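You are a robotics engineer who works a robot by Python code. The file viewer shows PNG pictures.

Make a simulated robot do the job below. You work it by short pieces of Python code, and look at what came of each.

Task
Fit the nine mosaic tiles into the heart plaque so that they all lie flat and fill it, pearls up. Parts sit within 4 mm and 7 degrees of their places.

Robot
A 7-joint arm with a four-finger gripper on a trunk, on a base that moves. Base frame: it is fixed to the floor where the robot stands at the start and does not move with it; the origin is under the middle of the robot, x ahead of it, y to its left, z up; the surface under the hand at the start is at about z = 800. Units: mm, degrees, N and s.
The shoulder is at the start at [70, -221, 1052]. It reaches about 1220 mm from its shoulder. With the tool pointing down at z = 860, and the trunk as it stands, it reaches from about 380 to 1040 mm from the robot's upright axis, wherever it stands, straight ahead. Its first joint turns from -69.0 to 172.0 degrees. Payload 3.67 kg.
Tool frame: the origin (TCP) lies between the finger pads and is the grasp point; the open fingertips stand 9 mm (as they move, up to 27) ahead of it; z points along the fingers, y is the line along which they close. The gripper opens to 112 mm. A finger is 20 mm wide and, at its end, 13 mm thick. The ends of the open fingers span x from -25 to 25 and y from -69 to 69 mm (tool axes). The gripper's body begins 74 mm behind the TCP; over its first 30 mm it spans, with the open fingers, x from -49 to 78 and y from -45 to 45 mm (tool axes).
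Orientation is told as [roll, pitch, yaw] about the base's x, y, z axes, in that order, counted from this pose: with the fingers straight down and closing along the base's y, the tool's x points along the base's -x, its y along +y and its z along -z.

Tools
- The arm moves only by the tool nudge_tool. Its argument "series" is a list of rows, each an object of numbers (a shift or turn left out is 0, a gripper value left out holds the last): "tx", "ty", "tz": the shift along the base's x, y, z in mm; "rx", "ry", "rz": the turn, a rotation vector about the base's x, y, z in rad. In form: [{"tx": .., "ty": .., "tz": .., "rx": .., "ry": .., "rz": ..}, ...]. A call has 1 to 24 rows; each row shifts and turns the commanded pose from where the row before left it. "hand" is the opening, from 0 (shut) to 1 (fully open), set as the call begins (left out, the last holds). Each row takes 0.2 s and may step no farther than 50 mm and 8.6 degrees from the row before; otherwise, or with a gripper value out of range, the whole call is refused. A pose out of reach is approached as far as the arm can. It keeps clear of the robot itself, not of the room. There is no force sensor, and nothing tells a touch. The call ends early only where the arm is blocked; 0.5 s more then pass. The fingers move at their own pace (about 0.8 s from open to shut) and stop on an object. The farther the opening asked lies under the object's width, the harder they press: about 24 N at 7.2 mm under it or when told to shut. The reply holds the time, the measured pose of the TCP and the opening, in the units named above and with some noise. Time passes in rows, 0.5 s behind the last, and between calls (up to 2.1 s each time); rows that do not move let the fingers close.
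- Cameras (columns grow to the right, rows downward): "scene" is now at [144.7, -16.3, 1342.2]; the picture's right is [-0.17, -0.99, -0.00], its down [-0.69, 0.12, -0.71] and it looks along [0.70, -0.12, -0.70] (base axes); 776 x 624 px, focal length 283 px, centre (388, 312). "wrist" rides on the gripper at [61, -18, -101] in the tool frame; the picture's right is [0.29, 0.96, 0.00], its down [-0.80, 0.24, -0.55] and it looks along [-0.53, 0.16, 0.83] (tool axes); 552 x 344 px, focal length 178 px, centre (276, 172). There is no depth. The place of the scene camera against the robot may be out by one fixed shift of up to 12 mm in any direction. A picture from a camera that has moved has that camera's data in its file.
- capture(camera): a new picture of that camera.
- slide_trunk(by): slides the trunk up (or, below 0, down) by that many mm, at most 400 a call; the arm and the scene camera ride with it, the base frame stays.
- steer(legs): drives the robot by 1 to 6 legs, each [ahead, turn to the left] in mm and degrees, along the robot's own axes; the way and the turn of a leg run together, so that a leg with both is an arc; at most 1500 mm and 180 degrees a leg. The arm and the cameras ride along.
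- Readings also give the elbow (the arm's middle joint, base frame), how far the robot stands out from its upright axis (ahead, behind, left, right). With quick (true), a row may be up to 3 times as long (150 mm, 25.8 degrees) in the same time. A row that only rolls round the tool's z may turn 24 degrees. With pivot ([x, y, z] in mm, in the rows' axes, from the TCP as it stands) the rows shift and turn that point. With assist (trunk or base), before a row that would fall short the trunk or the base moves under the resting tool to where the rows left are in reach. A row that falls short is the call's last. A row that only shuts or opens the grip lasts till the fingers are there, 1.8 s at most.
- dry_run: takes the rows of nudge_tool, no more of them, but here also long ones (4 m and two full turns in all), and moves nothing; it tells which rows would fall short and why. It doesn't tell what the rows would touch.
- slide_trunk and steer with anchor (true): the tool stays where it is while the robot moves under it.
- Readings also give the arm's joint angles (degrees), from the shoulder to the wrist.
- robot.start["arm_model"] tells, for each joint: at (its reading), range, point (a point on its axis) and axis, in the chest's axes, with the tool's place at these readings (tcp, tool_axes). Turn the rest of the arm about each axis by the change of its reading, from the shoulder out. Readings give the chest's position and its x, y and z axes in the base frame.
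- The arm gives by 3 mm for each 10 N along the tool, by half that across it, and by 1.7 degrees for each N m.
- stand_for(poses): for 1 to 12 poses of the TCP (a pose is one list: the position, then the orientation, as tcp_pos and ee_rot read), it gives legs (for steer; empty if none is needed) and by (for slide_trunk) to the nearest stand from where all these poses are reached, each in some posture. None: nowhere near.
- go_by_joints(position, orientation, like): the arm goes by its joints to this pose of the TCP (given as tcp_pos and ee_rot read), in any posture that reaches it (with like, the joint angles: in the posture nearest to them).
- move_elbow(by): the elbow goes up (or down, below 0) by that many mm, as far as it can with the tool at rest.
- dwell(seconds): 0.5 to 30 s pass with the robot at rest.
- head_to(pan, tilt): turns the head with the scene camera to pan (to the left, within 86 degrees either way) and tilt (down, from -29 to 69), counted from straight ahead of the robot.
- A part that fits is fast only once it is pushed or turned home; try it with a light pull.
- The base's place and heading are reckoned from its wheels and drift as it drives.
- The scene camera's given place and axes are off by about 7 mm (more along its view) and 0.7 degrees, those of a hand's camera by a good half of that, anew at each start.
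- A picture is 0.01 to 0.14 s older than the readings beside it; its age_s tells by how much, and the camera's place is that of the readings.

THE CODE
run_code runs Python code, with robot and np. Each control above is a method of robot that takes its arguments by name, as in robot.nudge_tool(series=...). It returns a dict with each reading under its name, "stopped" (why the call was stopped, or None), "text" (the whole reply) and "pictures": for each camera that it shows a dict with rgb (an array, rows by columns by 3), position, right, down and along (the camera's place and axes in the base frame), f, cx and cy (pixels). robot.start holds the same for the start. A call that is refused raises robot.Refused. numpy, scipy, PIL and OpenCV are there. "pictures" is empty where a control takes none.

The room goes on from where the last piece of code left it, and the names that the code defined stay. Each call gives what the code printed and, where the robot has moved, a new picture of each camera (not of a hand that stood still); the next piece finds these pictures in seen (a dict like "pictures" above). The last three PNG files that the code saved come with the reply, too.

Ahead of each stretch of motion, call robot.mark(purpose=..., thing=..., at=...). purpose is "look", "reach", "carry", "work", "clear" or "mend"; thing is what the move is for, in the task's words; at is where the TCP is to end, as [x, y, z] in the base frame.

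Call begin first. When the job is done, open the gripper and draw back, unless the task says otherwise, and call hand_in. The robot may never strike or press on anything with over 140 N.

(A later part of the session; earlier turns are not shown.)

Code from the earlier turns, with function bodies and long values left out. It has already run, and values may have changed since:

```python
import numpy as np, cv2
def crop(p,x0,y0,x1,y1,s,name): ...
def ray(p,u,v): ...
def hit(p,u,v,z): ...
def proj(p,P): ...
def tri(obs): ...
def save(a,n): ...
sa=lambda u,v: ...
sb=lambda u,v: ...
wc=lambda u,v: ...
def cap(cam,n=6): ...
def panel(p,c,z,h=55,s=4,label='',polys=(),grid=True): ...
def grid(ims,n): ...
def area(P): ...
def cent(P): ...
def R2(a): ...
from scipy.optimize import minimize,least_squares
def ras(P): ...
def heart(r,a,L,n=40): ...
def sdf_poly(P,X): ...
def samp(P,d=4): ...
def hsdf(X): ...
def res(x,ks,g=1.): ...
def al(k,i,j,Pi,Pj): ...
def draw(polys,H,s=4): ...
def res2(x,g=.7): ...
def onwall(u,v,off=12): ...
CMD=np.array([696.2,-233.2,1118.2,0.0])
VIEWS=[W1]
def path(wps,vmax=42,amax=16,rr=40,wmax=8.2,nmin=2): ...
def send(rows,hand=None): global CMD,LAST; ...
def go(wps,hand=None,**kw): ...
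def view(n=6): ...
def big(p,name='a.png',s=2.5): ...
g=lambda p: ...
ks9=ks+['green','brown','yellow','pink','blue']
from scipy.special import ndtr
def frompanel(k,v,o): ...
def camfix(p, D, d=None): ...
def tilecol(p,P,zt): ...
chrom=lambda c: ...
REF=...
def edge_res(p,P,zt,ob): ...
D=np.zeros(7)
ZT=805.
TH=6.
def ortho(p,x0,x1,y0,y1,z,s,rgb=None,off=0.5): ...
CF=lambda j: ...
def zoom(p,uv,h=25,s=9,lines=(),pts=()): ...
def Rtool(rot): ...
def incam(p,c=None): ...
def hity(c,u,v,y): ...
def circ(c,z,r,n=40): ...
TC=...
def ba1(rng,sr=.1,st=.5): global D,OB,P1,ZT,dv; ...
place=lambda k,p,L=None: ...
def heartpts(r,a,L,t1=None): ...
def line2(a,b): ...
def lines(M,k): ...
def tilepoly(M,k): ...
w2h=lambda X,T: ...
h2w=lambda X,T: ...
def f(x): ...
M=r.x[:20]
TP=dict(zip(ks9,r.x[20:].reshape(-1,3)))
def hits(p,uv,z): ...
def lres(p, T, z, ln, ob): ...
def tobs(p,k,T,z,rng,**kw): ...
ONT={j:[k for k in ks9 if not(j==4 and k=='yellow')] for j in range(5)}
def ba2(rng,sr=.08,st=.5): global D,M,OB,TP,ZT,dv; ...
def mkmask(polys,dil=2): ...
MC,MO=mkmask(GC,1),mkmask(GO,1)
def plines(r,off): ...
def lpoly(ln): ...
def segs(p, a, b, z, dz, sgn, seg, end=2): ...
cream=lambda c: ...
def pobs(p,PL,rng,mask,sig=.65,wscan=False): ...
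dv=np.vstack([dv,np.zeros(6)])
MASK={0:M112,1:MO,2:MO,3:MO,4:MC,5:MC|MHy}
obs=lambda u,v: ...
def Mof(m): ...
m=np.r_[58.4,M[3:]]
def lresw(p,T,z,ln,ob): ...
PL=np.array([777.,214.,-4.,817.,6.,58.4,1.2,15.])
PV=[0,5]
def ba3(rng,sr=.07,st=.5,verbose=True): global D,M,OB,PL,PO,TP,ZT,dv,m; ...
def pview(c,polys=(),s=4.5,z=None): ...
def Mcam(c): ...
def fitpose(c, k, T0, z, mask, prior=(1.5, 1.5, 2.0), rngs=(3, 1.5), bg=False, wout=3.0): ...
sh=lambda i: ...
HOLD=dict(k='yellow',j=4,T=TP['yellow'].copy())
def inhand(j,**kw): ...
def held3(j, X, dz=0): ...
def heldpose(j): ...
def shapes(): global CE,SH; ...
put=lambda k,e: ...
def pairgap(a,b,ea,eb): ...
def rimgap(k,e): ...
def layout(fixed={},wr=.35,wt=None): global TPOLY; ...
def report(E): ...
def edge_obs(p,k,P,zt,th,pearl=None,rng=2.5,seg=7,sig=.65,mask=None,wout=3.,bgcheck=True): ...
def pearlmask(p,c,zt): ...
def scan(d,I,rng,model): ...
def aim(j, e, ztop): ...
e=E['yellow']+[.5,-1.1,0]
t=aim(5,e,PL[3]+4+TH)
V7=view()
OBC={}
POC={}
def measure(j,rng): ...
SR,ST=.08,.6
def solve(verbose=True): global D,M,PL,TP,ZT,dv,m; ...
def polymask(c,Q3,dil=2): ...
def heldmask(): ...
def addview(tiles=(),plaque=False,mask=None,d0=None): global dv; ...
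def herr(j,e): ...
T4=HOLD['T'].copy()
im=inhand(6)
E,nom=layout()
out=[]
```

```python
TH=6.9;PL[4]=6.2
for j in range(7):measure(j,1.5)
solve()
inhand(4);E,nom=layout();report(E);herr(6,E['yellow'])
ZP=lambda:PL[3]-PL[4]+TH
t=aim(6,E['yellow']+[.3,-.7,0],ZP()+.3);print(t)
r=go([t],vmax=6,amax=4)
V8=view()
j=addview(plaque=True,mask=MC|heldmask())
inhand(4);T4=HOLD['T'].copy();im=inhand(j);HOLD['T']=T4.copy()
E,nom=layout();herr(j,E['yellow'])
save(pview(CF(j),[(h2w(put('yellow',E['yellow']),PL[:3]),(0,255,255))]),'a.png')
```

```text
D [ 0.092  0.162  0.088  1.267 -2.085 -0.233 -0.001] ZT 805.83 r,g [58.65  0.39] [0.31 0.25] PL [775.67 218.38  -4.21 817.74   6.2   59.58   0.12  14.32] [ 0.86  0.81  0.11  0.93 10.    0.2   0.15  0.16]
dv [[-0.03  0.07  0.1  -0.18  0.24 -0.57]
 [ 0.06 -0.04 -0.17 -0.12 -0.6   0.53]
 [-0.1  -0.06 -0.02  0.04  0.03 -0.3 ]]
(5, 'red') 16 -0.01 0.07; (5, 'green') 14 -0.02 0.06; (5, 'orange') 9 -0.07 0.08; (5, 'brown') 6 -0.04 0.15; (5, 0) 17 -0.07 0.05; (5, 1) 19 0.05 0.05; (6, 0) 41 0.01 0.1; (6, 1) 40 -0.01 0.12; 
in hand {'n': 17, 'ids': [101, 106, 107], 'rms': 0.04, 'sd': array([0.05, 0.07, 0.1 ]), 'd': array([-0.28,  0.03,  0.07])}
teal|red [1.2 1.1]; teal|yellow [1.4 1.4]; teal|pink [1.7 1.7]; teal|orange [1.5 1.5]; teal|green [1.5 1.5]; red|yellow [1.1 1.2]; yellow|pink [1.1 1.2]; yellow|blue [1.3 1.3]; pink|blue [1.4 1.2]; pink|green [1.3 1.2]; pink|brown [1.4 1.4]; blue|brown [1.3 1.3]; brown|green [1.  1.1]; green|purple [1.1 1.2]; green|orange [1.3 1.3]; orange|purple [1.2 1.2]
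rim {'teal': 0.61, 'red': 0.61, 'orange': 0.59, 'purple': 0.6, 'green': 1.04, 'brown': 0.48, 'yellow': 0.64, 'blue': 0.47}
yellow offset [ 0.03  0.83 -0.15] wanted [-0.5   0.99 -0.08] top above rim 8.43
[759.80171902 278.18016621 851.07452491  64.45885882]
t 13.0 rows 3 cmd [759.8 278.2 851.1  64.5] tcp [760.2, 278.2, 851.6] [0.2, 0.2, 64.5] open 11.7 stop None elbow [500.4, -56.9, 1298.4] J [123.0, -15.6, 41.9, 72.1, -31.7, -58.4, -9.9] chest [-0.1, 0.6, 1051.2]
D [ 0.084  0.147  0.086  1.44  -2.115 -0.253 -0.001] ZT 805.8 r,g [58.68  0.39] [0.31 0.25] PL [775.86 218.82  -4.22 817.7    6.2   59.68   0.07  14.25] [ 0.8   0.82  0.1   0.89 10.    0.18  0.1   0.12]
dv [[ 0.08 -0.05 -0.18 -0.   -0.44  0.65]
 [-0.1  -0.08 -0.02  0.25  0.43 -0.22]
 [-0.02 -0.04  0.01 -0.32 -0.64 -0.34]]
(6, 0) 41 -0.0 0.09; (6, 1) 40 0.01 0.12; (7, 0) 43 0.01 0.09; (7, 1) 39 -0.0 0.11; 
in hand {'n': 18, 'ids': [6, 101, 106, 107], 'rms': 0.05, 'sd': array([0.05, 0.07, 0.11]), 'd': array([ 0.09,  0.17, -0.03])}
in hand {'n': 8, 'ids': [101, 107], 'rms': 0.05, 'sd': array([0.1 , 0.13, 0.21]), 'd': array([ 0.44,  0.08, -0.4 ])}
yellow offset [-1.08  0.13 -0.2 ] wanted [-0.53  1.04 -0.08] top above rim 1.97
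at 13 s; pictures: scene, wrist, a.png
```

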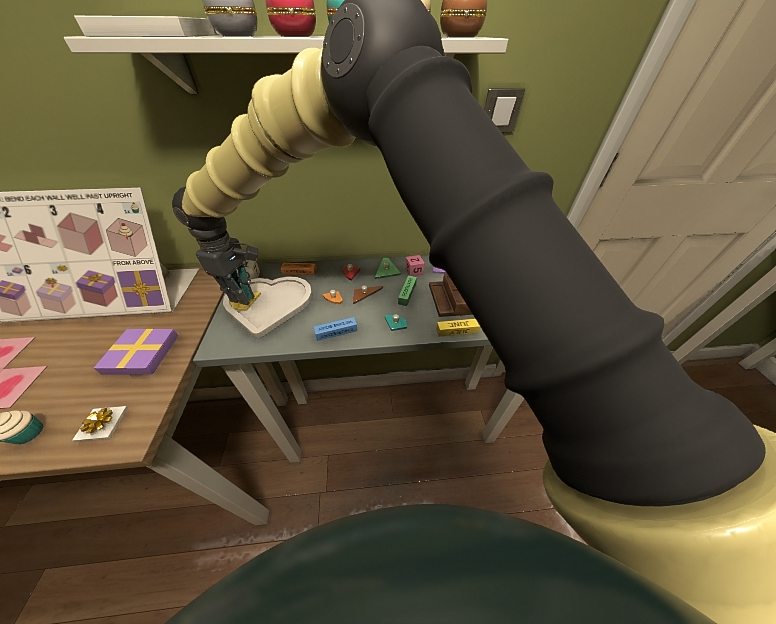

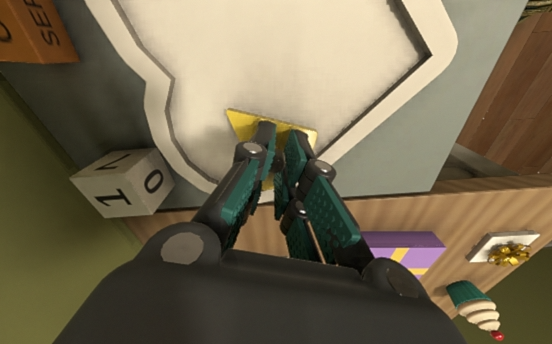

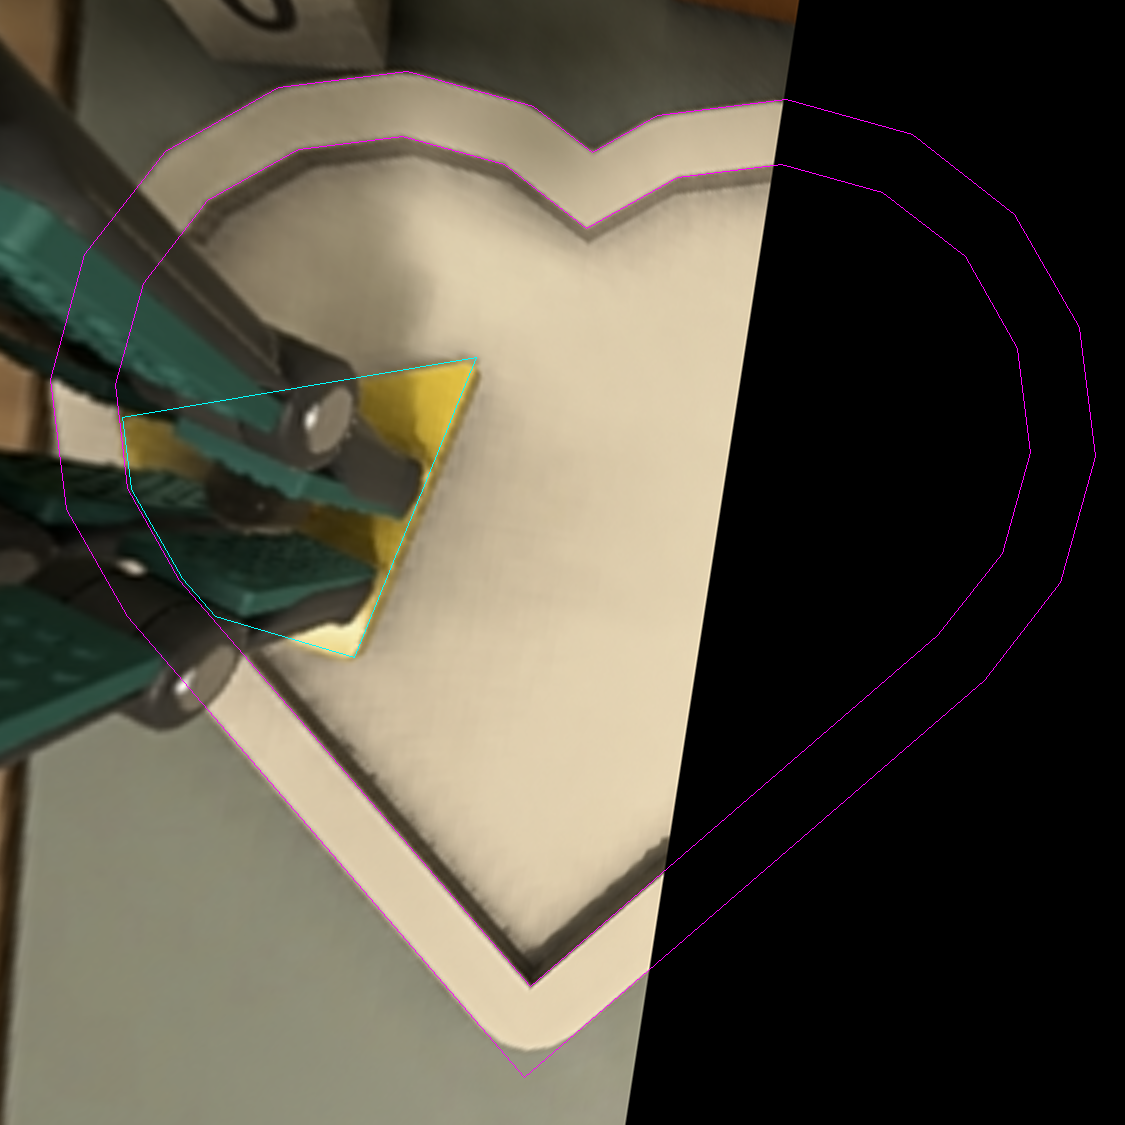

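```python
Z=dict(tx=0.,ty=0.,tz=0.)
def small(t,hand=None,settle=1,n=1):
    d=(np.asarray(t)-CMD)/n;return send([dict(tx=float(d[0]),ty=float(d[1]),tz=float(d[2]),rz=float(np.radians(d[3])))]*n+[Z]*settle,hand)
t=aim(7,E['yellow']+[0,0.0,.15],ZP());print(t-CMD)
r=small(t)
V9=view()
j=addview(plaque=True,mask=MC|heldmask())
inhand(4);T4=HOLD['T'].copy();E,nom=layout();herr(j,E['yellow']);im=inhand(j);herr(j,E['yellow']);HOLD['T']=T4.copy()
save(pview(CF(j),[(h2w(put('yellow',E['yellow']),PL[:3]),(0,255,255))]),'a.png');save(im,'b.png')
```

```text
[ 0.62009412  0.86434177 -1.27043182  0.2662628 ]
t 13.5 rows 2 cmd [760.4 279.  849.8  64.7] tcp [760.5, 278.7, 851.1] [0.0, 0.1, 64.4] open 11.7 stop None elbow [497.5, -56.4, 1300.8] J [123.0, -15.9, 41.8, 71.8, -31.8, -58.5, -9.7] chest [-0.2, 0.5, 1051.3]
D [ 0.095  0.129  0.075  1.468 -2.175 -0.291 -0.001] ZT 805.74 r,g [58.69  0.39] [0.31 0.25] PL [775.73 218.82  -4.2  817.64   6.2   59.7    0.04  14.2 ] [ 0.77  0.74  0.1   0.86 10.    0.18  0.08  0.1 ]
dv [[-0.09 -0.07 -0.01  0.11  0.48 -0.28]
 [-0.01 -0.04  0.02 -0.47 -0.58 -0.41]
 [-0.05 -0.06 -0.04  0.29 -0.09  0.07]]
(7, 0) 43 -0.0 0.09; (7, 1) 39 0.0 0.1; (8, 0) 43 0.01 0.09; (8, 1) 40 -0.0 0.11; 
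in hand {'n': 17, 'ids': [101, 106, 107], 'rms': 0.04, 'sd': array([0.05, 0.07, 0.1 ]), 'd': array([-0.09,  0.02,  0.06])}
yellow offset [-0.8   0.47 -0.26] wanted [-0.52  1.02 -0.08] top above rim 1.5
in hand {'n': 11, 'ids': [6, 101, 107], 'rms': 0.1, 'sd': array([0.09, 0.12, 0.2 ]), 'd': array([ 0.42,  0.15, -0.29])}
yellow offset [-0.98  0.88 -0.54] wanted [-0.52  1.02 -0.08] top above rim 1.5
at 14 s; pictures: scene, wrist, a.png, b.png
```

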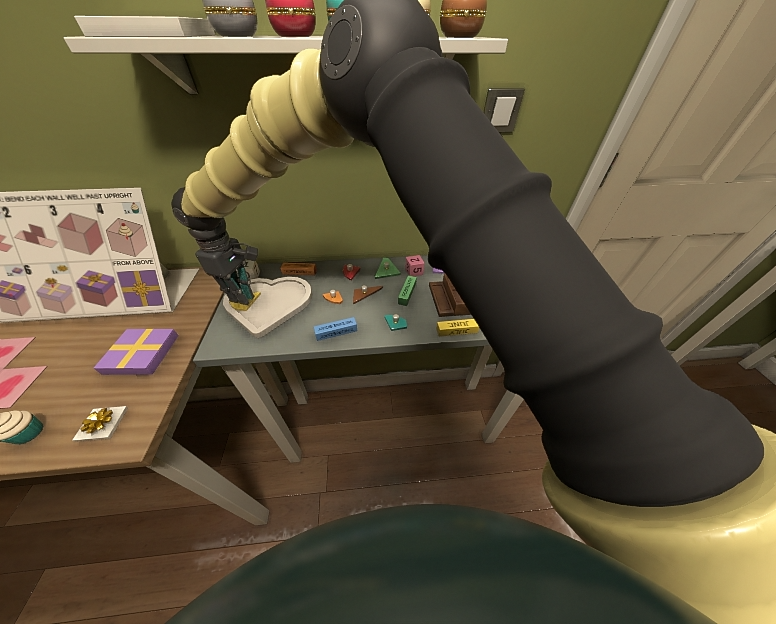

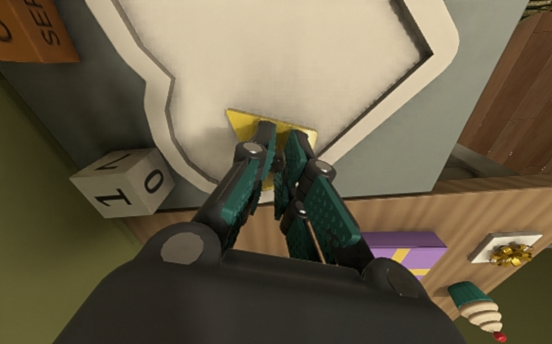

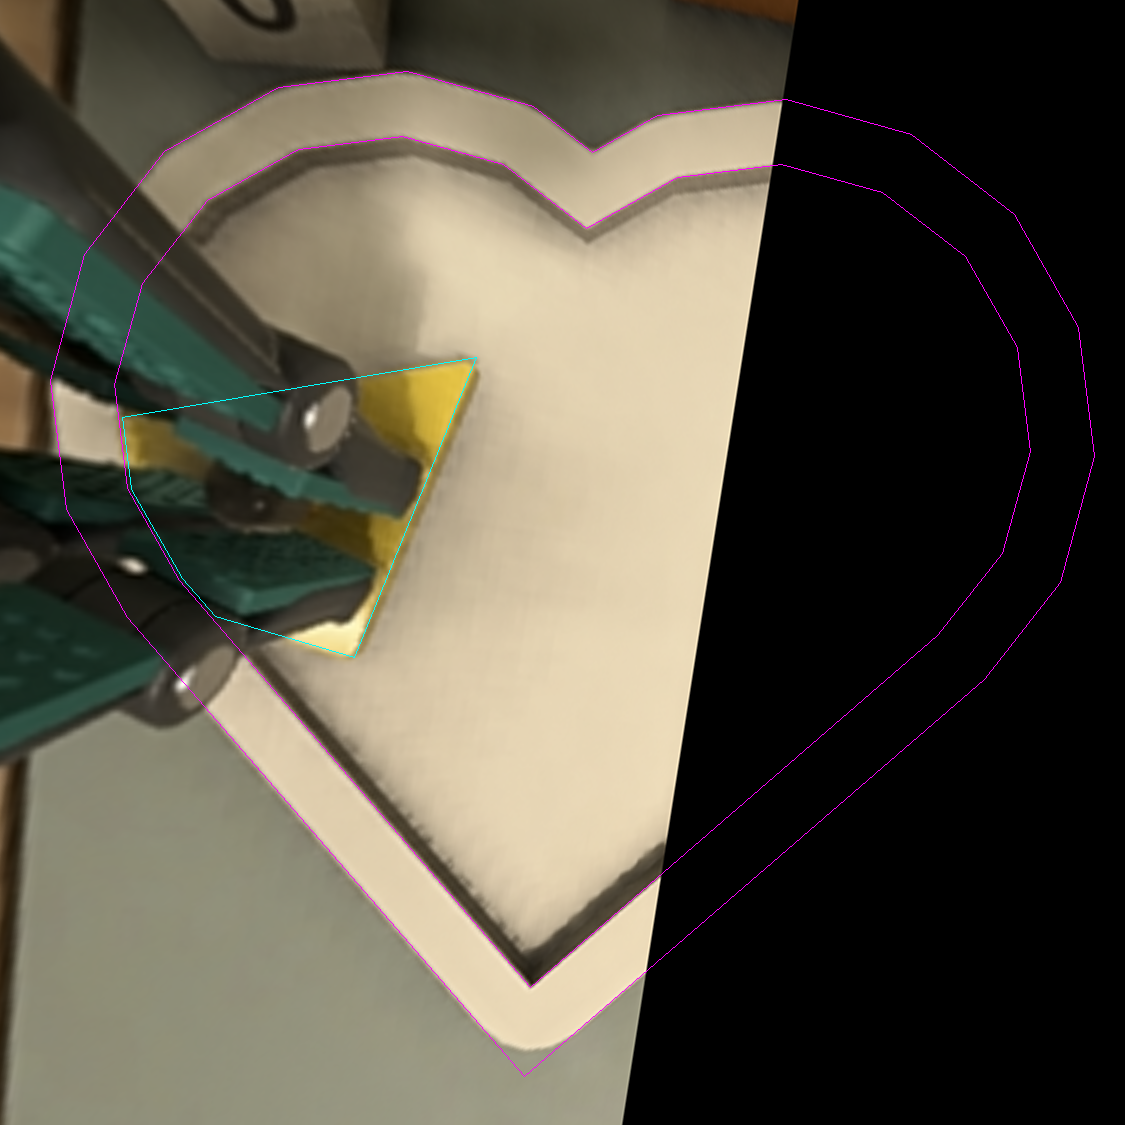

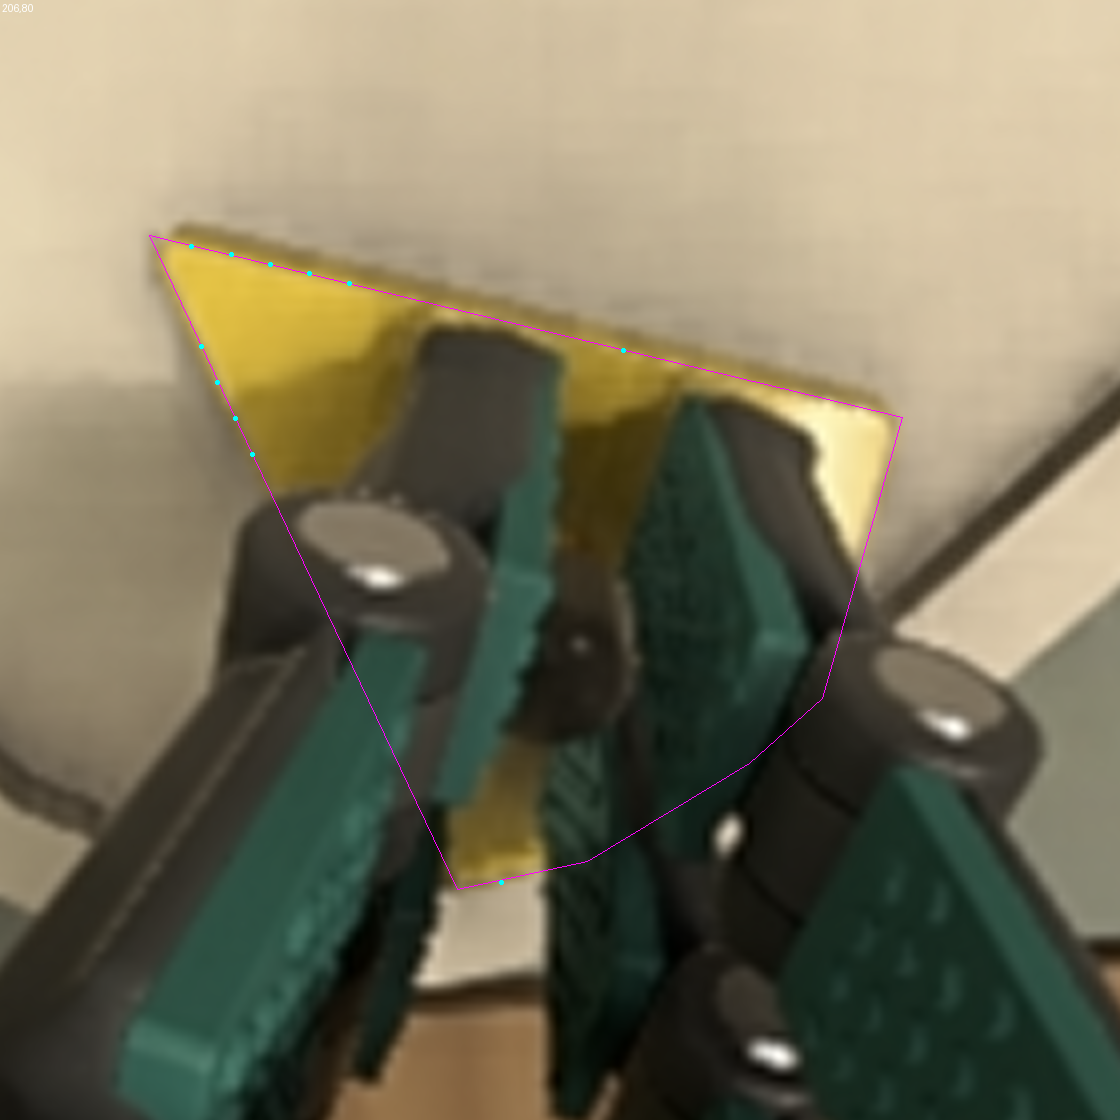

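```python
r=small(CMD+[.45,.35,.3,.25])
V10=view()
j=addview(plaque=True,mask=MC|heldmask())
inhand(4);T4=HOLD['T'].copy();E,nom=layout();herr(j,E['yellow']);im=inhand(j);herr(j,E['yellow']);HOLD['T']=T4.copy()
```

```text
t 14.2 rows 2 cmd [760.9 279.4 850.1  65. ] tcp [759.8, 280.2, 850.9] [0.0, 0.3, 65.0] open 11.7 stop None elbow [497.2, -53.5, 1296.3] J [122.9, -15.9, 41.8, 71.7, -31.9, -58.7, -10.1] chest [-0.1, 0.5, 1051.2]
D [ 0.092  0.113  0.069  1.452 -2.171 -0.291 -0.001] ZT 805.84 r,g [58.68  0.39] [0.31 0.25] PL [775.77 218.56  -4.21 817.83   6.2   59.69   0.02  14.17] [ 0.75  0.74  0.1   0.85 10.    0.17  0.07  0.08]
dv [[-0.01 -0.03  0.02 -0.48 -0.84 -0.29]
 [-0.06 -0.05 -0.05  0.28 -0.34  0.19]
 [-0.   -0.06  0.02  0.01  0.71 -0.72]]
(8, 0) 43 0.0 0.09; (8, 1) 40 -0.0 0.1; (9, 0) 43 -0.0 0.09; (9, 1) 39 0.01 0.1; 
in hand {'n': 18, 'ids': [6, 101, 106, 107], 'rms': 0.05, 'sd': array([0.05, 0.07, 0.11]), 'd': array([ 0.03, -0.02, -0.03])}
yellow offset [-0.44  1.51  0.2 ] wanted [-0.52  1.   -0.08] top above rim 1.31
in hand {'n': 10, 'ids': [6, 101, 107], 'rms': 0.22, 'sd': array([0.09, 0.12, 0.2 ]), 'd': array([ 0.36,  0.14, -0.26])}
yellow offset [-0.61  1.86 -0.06] wanted [-0.52  1.   -0.08] top above rim 1.31
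at 14 s; pictures: scene, wrist
```

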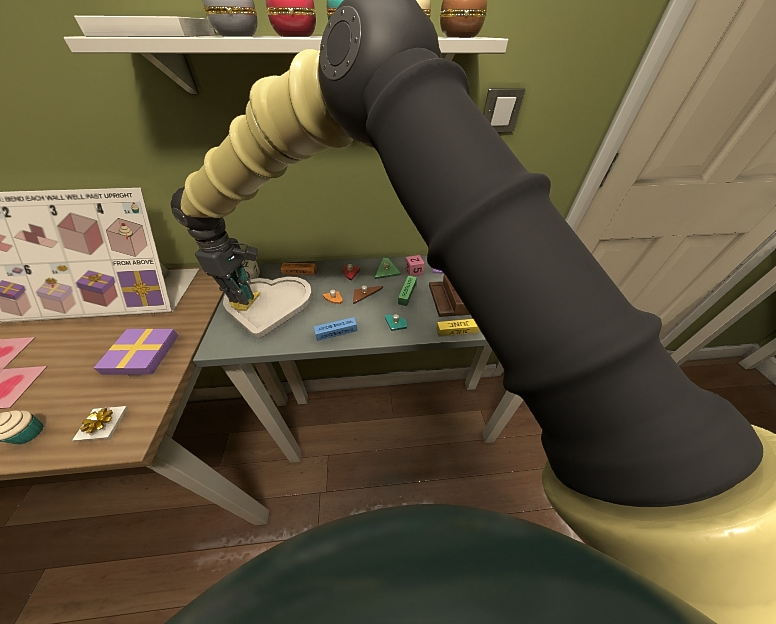

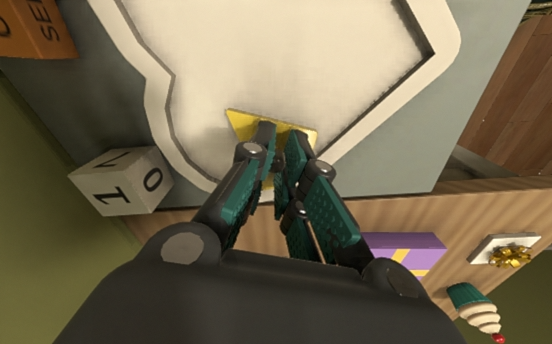

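```python
def intool(j,X):
    cf=CF(j);Tc=camfix(TC,D);return (X-cf['position'])@Mcam(cf)@Mcam(Tc).T+Tc['position']
print('yellow centroid in tool',intool(4,np.r_[h2w(CE['yellow'],HOLD['T']),ZT]))
PLACED={'yellow':np.array([-.5,1.7,.1])}
toT=lambda k,e:np.r_[h2w(CE[k]+e[:2],PL[:3])-R2(PL[2]+e[2])@CE[k],PL[2]+e[2]]
toE=lambda k,T:np.r_[w2h(h2w(CE[k],T),PL[:3])-CE[k],(T[2]-PL[2]+180)%360-180]
robot.mark(purpose='clear',thing='yellow mosaic tile',at=[761,279,900])
r=send([Z],hand=.33);V11=view()
j=addview(plaque=True,mask=MO|polymask(CF(9),np.c_[h2w(put('yellow',PLACED['yellow']),PL[:3]),np.full(6,ZP())]))
T,i=fitpose(CF(j),'yellow',toT('yellow',PLACED['yellow']),ZP(),MO);print(toE('yellow',T),sh(i));PLACED['yellow']=toE('yellow',T)
save(pview(CF(j),[(h2w(put('yellow',PLACED['yellow']),PL[:3]),(0,255,255))],z=ZP()),'a.png')
c=h2w(CE['red'],TP['red']);print(c,{k:round((PL[2]-TP[k][2]+180)%360-180,1) for k in ks9})
robot.mark(purpose='reach',thing='red mosaic tile',at=[*c,837.5])
r=go([(761,279,915,65),(c[0]-8,c[1]+8,920,65),(c[0],c[1],880,65)],rr=45)
V12=view();big(V12,'b.png')
```

```text
yellow centroid in tool [-0.4093112   0.26789955 31.50294736]
t 14.8 rows 1 cmd [760.9 279.4 850.1  65. ] tcp [759.9, 280.1, 850.5] [0.1, -0.2, 64.8] open 37.3 stop None elbow [496.3, -59.2, 1296.4] J [122.9, -15.7, 41.9, 71.9, -31.9, -58.2, -10.2] chest [-0.1, 0.7, 1051.2]
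D [ 0.11   0.094  0.072  1.467 -2.12  -0.257 -0.001] ZT 805.91 r,g [58.67  0.38] [0.31 0.24] PL [775.86 218.46  -4.21 818.     6.2   59.69   0.    14.15] [ 0.73  0.7   0.1   0.84 10.    0.17  0.06  0.08]
dv [[-0.05 -0.05 -0.04  0.34 -0.47  0.32]
 [ 0.01 -0.06  0.03  0.06  0.59 -0.59]
 [-0.08 -0.03 -0.02 -0.22  0.27 -0.95]]
(9, 0) 43 -0.0 0.09; (9, 1) 39 0.01 0.1; (10, 0) 40 0.0 0.09; (10, 1) 41 0.01 0.11; 
[-0.2479051   2.03507979 -0.12944919] {'n': 17, 'ids': [6, 101, 107], 'rms': 0.18, 'sd': array([0.1 , 0.06, 0.1 ]), 'd': array([ 0.28,  0.32, -0.23])}
[862.91187252 -10.31439449] {'teal': np.float64(6.8), 'red': np.float64(-48.8), 'orange': np.float64(-130.2), 'purple': np.float64(-109.2), 'green': np.float64(-92.9), 'brown': np.float64(10.3), 'yellow': np.float64(91.5), 'pink': np.float64(67.4), 'blue': np.float64(154.8)}
t 17.7 rows 12 cmd [862.9 -10.3 880.   65. ] tcp [864.2, -12.1, 881.3] [0.1, -0.2, 64.8] open 36.6 stop None elbow [515.3, -257.0, 1322.2] J [124.7, 6.4, 34.8, 78.1, -37.0, -59.3, -26.8] chest [-0.1, 0.5, 1051.2]
at 18 s; pictures: scene, wrist, a.png, b.png
```

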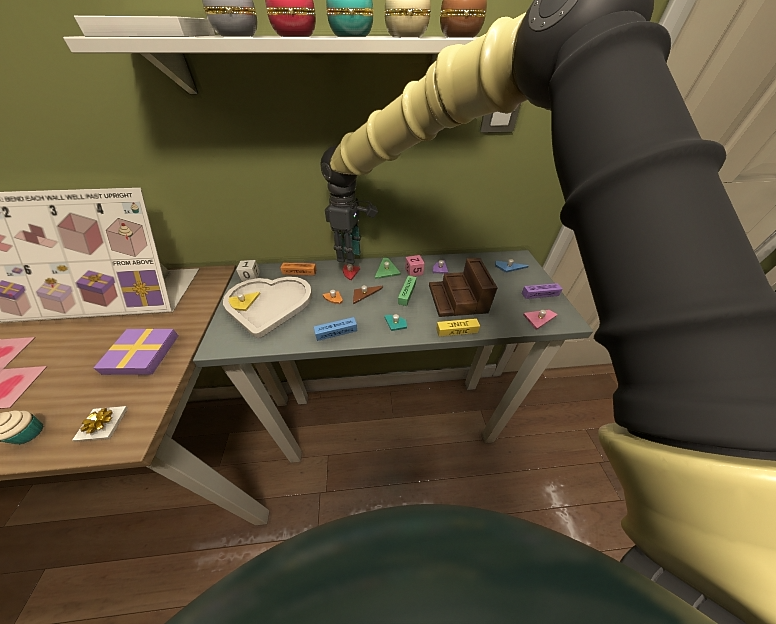

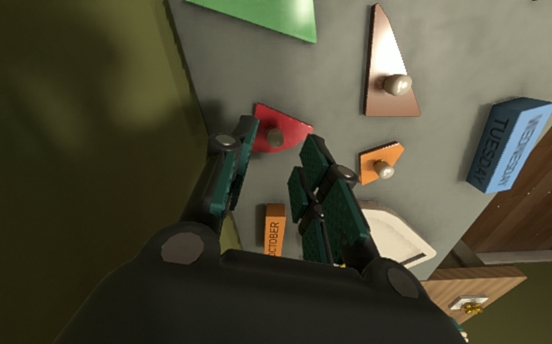

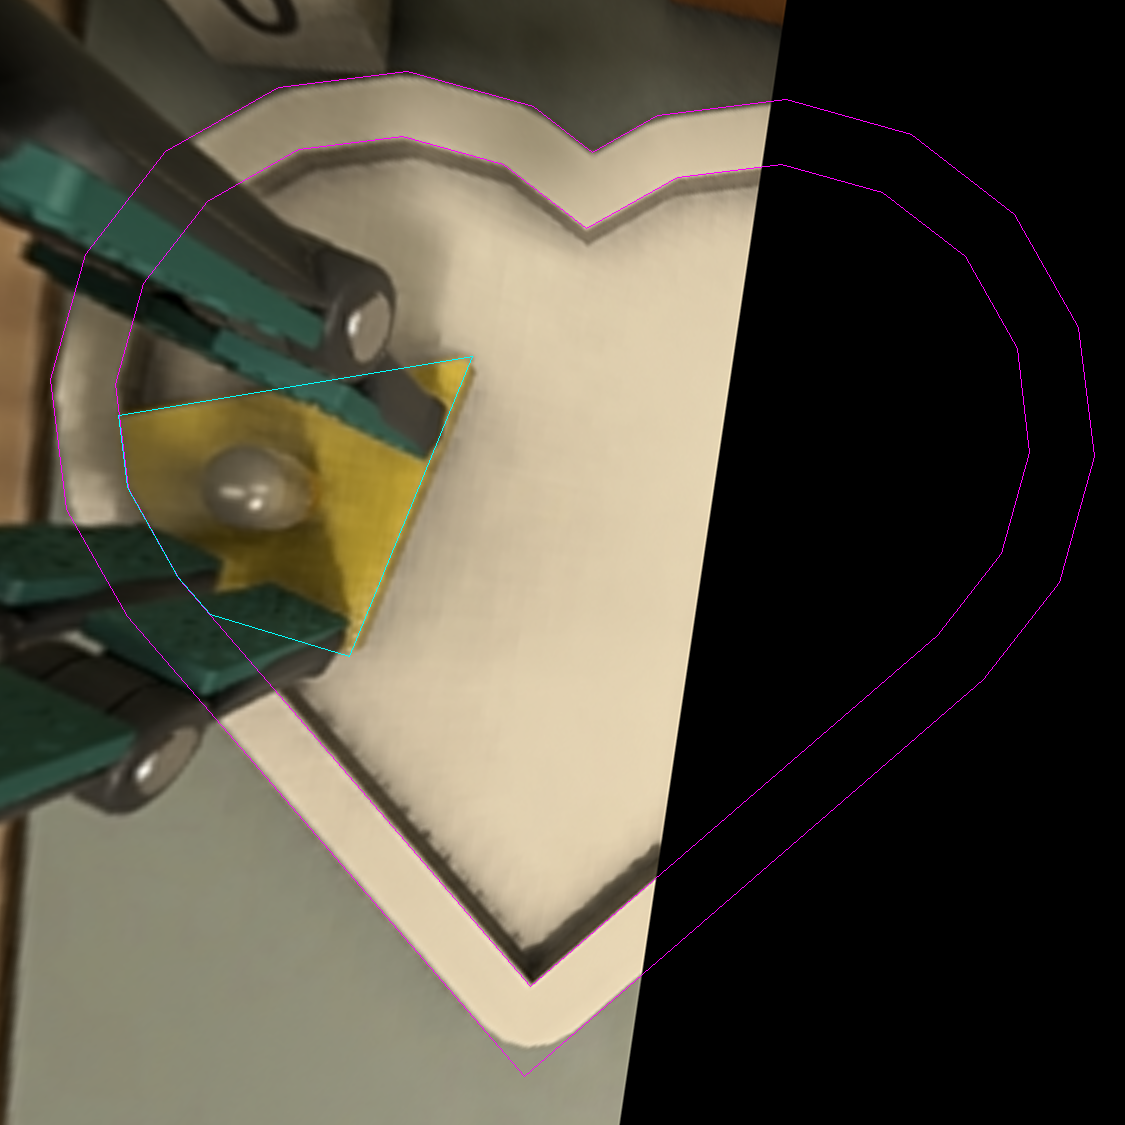

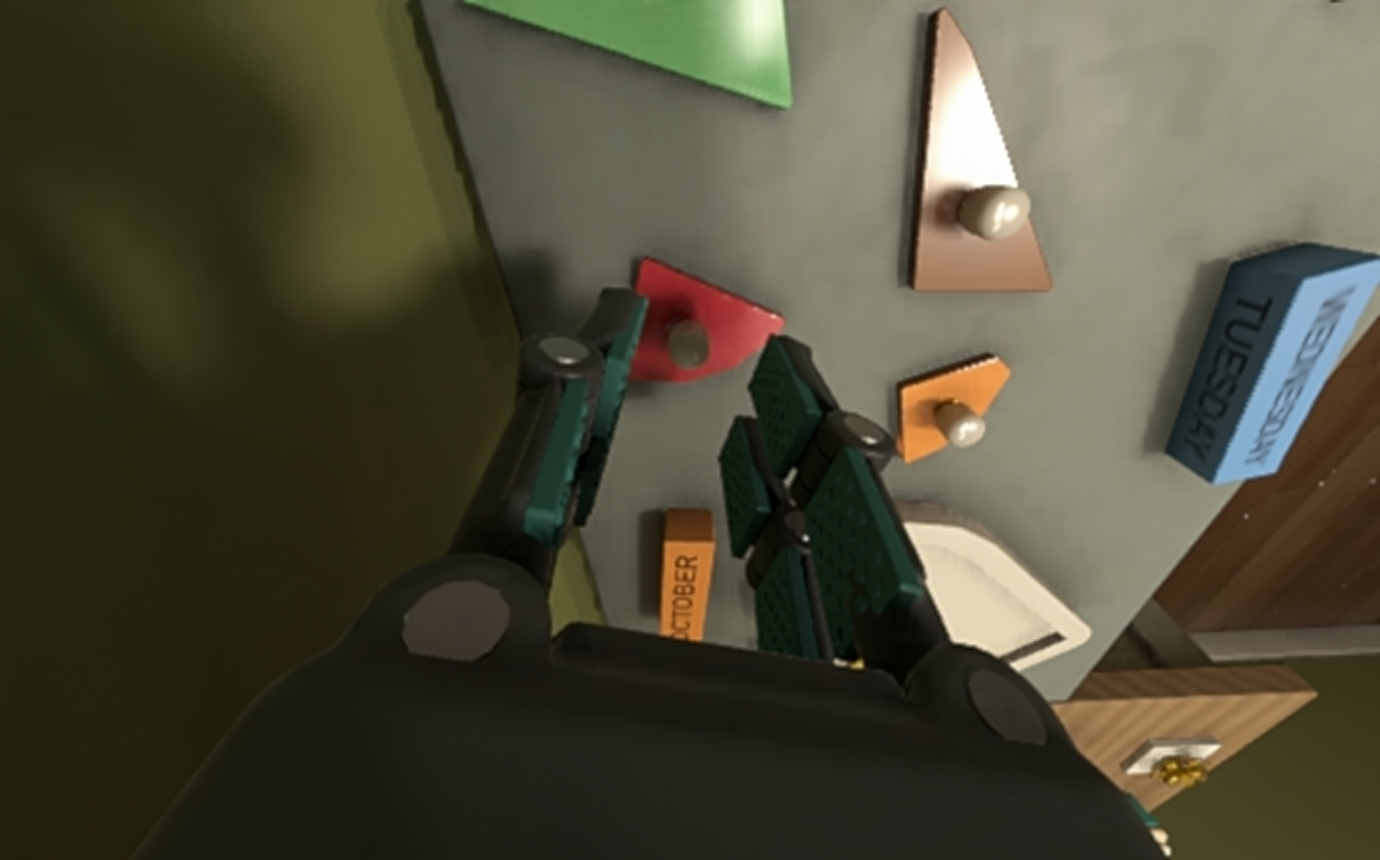

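```python
def colok(c,k):
    a=REF[k];b=np.array([.35,.335,.315]);x=chrom(c);t=np.clip((x-a)@(b-a)/((b-a)@(b-a)),-.5,1 if c.mean()>135 else .45)
    return np.linalg.norm(x-a-t*(b-a))<.07
def edge_obs(p,k,P,zt,th,pearl=None,rng=2.5,seg=7,sig=.62,mask=None,wout=3.,bgcheck=True):
    rgb=p['rgb'];out=[]
    pm=np.zeros(rgb.shape[:2],np.uint8) if mask is None else mask.copy()
    if pearl is not None: pm|=pearlmask(p,pearl,zt)
    for i in range(len(P)):
        for Mi,n,w,U,Vv,d in segs(p,P[i],P[(i+1)%len(P)],zt,th,1,seg,end=3):
            w=max(w,0);sel=(d>-2.5-rng*.5)&(d<w+wout+rng*.5)
            if sel.sum()<14 or pm[Vv[sel],U[sel]].mean()>.03:continue
            def mod(x):
                f1=ndtr(x/sig);f2=ndtr((x-w)/sig)
                if w>2.2:return [(np.stack([1-f1,f2,f1-f2],1),0)]
                return [(np.stack([1-f1+kk*(f1-f2),f2],1),kk) for kk in((.2,.3,.4,.5,.6,.75,.9,1.05) if w>.3 else (.5,))]
            er,d0,c,kk=scan(d[sel],rgb[Vv[sel],U[sel]].astype(float),rng,mod);con=np.linalg.norm(c[0]-c[1])
            if abs(d0)>rng-.06 or con<20 or np.sqrt(er)>.1*con+1 or not colok(c[0],k):continue
            if w>2.2 and (c[2].mean()>c[0].mean()*1.1 or min(np.linalg.norm(c[2]-c[0]),np.linalg.norm(c[2]-c[1]))<12):continue
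            if np.linalg.norm(chrom(c[1])-[.36,.35,.29])>.06 or c[1].mean()<35:
                if bgcheck:continue
            out.append((i,*(Mi+n*d0),w))
    return out
j=addview(tiles=['red','green','brown','orange'],mask=MO)
def tcpof(j):
    cf=CF(j);Tc=camfix(TC,D);return cf['position']-Mcam(cf)@Mcam(Tc).T@Tc['position']
def grasp_target(j,k):
    c=h2w(CE[k],TP[k]);cm=VIEWS[j]['cmd'];err=tcpof(j)-cm[:3];print('tool error',np.round(err,2),'pearl',np.round(c,2))
    off=R2(cm[3])@[.4,.27]
    return np.r_[c-off-.5*err[:2],ZT+31.5-.3*err[2],cm[3]]
def tilepanels(j,kk,n='a.png'):
    save(grid([panel(CF(j),h2w(CE[k],TP[k]),ZT,h=62,s=4,label=f'{j}{k}',polys=[(h2w(SH[k],TP[k]),(255,255,255))]) for k in kk],2),n)
tilepanels(j,['red','green','brown','orange'],'b.png')
t=grasp_target(j,'red');print(t)
r=go([t],vmax=22,amax=11);V13=view();j=addview(tiles=['red','green','brown','orange'],mask=MO)
print('pearl in tool',intool(j,np.r_[h2w(CE['red'],TP['red']),ZT]))
```

```text
D [ 0.102  0.087  0.13   1.572 -2.597 -0.565 -0.001] ZT 806.25 r,g [59.18  1.01] [0.34 0.25] PL [775.42 217.89  -4.27 818.25   6.2   59.57   0.02  14.13] [ 0.63  0.79  0.1   0.82 10.    0.16  0.06  0.08]
dv [[ 0.   -0.07  0.03 -0.09  0.58 -0.58]
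 [-0.09 -0.04 -0.02 -0.36  0.27 -0.93]
 [ 0.03  0.03 -0.02  1.88 -0.23  0.49]]
(11, 'red') 8 -0.08 0.16; (11, 'green') 23 -0.03 0.09; (11, 'brown') 25 -0.1 0.23; (11, 'orange') 9 0.03 0.05; (10, 0) 40 0.0 0.09; (10, 1) 41 0.01 0.11; 
tool error [ 0.26 -0.73  2.08] pearl [862.34 -10.52]
[862.2804366  -10.62880334 837.12687297  65.        ]
t 18.9 rows 4 cmd [862.3 -10.6 837.1  65. ] tcp [861.2, -10.6, 838.2] [0.1, -0.1, 64.9] open 36.6 stop None elbow [524.9, -253.8, 1304.0] J [122.1, 6.0, 34.0, 78.7, -38.4, -56.2, -25.9] chest [-0.2, 0.3, 1050.8]
D [ 0.1    0.05   0.148  1.708 -3.012 -0.832 -0.   ] ZT 806.27 r,g [59.13  0.98] [0.37 0.28] PL [775.14 217.44  -4.3  818.42   6.2   59.46   0.01  14.1 ] [ 0.6   0.71  0.09  0.81 10.    0.15  0.06  0.08]
dv [[-0.08 -0.03 -0.02 -0.42  0.27 -0.94]
 [ 0.01  0.01 -0.    1.51  0.14  0.53]
 [ 0.01 -0.07 -0.02  0.25 -0.58  0.09]]
(11, 'red') 8 -0.08 0.18; (11, 'green') 23 0.0 0.09; (11, 'brown') 25 -0.03 0.24; (11, 'orange') 9 -0.01 0.06; (12, 'red') 3 -0.02 0.02; (12, 'green') 20 -0.05 0.17; (12, 'brown') 39 -0.02 0.24; (12, 'orange') 16 0.04 0.08; 
pearl in tool [ 0.93202122 -0.86283559 32.24849138]
at 19 s; pictures: scene, wrist, b.png
```

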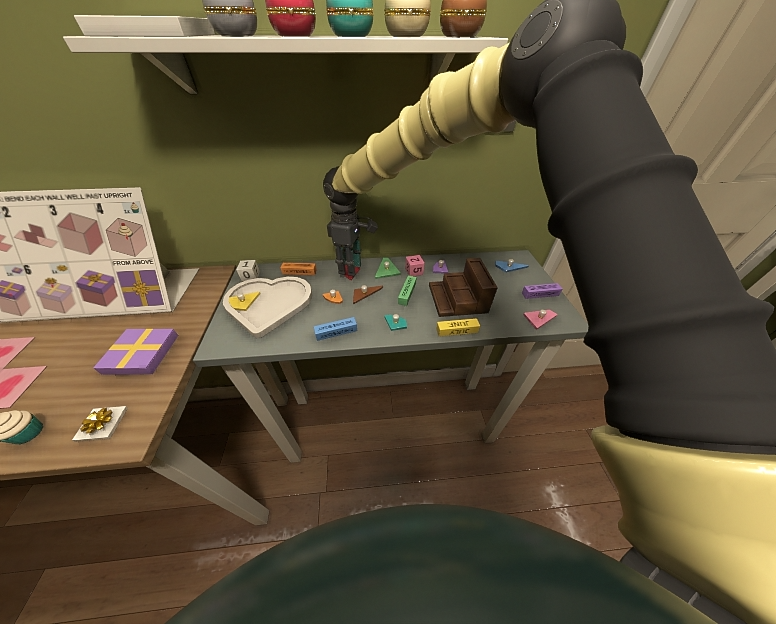

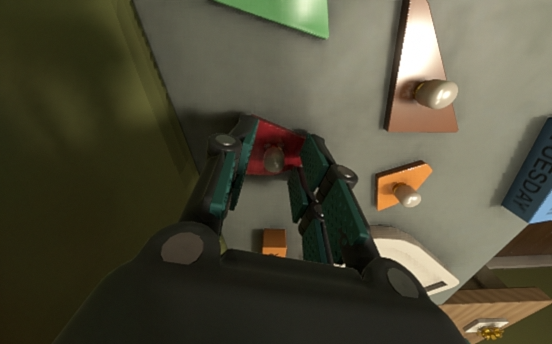

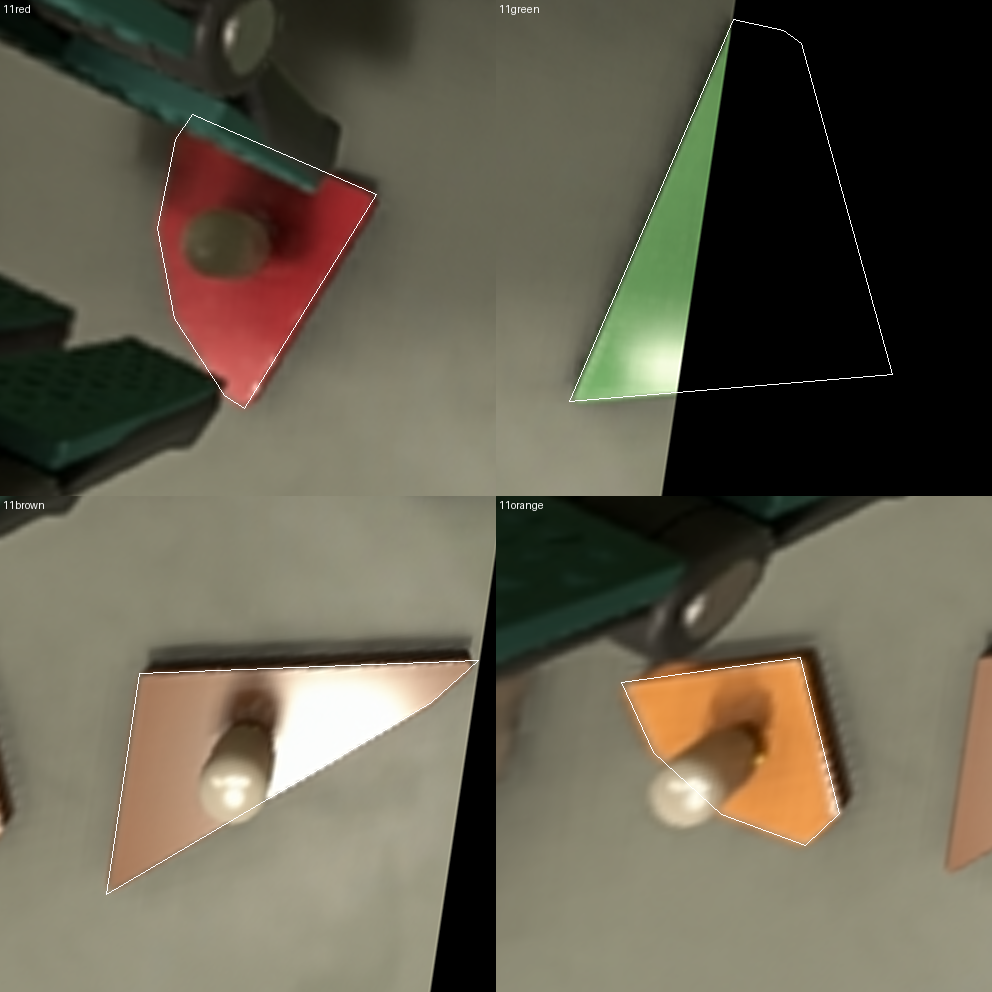

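```python
_colok=colok
def colok(c,k): return c.max()<238 and _colok(c,k)
for j in range(len(dv)):
    if ONT.get(j):measure(j,1.5)
solve(False)
inhand(4);GR=[dict(HOLD)]
def pearlref():
    o=[]
    for g in GR:
        c=CF(g['j']);T,i=fitpose(c,g['k'],g['T'],ZT,MC,rngs=(1.5,));g['T']=T;o.append(intool(g['j'],np.r_[h2w(CE[g['k']],T),ZT]))
    return np.array(o)
print(pearlref(),intool(12,np.r_[h2w(CE['red'],TP['red']),ZT]))
def fromtool(j,X):
    cf=CF(j);Tc=camfix(TC,D);return (X-Tc['position'])@Mcam(Tc)@Mcam(cf).T+cf['position']
def grip(k,others):
    global HOLD
    r=send([Z],hand=0.);view();j0=len(dv)-1
    W=h2w(SH[k],TP[k]);j=addview(tiles=others,mask=MC|polymask(CF(j0),np.c_[W,np.full(len(W),ZT)],4),d0=dv[j0].copy())
    ref=pearlref();p=fromtool(j,np.r_[ref[:,:2].mean(0),ref[:,2].mean()]);T=TP[k].copy();T[:2]+=p[:2]-h2w(CE[k],T)
    HOLD=dict(k=k,j=j,T=T);im=inhand(j,prior=(.4,.4,3.))
    print('ref',np.round(ref,2).tolist(),'now',np.round(intool(j,np.r_[h2w(CE[k],HOLD['T']),ZT]),2),'turned by',round(HOLD['T'][2]-TP[k][2],2))
    save(255*(im/255.)**.7,'a.png');return j
j=grip('red',['green','brown','orange'])
```

```text
in hand {'n': 18, 'ids': [6, 101, 106, 107], 'rms': 0.05, 'sd': array([0.05, 0.07, 0.11]), 'd': array([-1.47,  0.14,  0.21])}
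[[ 0.56005172  0.09227612 31.21934302]] [ 0.83326158 -1.09199351 31.8001035 ]
t 19.4 rows 1 cmd [862.3 -10.6 837.1  65. ] tcp [861.3, -10.7, 837.8] [0.2, -0.1, 64.9] open 11.6 stop None elbow [527.0, -256.7, 1302.8] J [122.1, 6.0, 34.0, 78.7, -38.4, -56.2, -25.9] chest [0.0, 0.4, 1050.8]
D [ 0.109  0.058  0.101  1.733 -2.939 -0.784 -0.   ] ZT 806.43 r,g [59.1   0.94] [0.4 0.3] PL [775.27 217.57  -4.25 818.29   6.2   59.52   0.    14.11] [ 0.57  0.65  0.08  0.81 10.    0.15  0.06  0.07]
dv [[-0.02  0.01  0.07  1.33  0.32  0.34]
 [-0.05 -0.06 -0.01  0.02 -0.32 -0.1 ]
 [ 0.01 -0.07  0.01 -0.03 -0.37 -0.14]]
(12, 'red') 4 0.11 0.09; (12, 'green') 19 -0.03 0.16; (12, 'brown') 23 -0.08 0.25; (12, 'orange') 4 0.02 0.08; (13, 'green') 20 -0.05 0.18; (13, 'brown') 23 -0.01 0.27; (13, 'orange') 16 -0.01 0.08; 
in hand {'n': 2, 'ids': [102], 'rms': 0.11, 'sd': array([0.38, 0.41, 1.83]), 'd': array([ 0.35, -0.12, -0.55])}
ref [[0.78, 0.09, 31.14]] now [ 0.75 -0.28 31.58] turned by -0.55
at 19 s; pictures: scene, wrist, a.png
```

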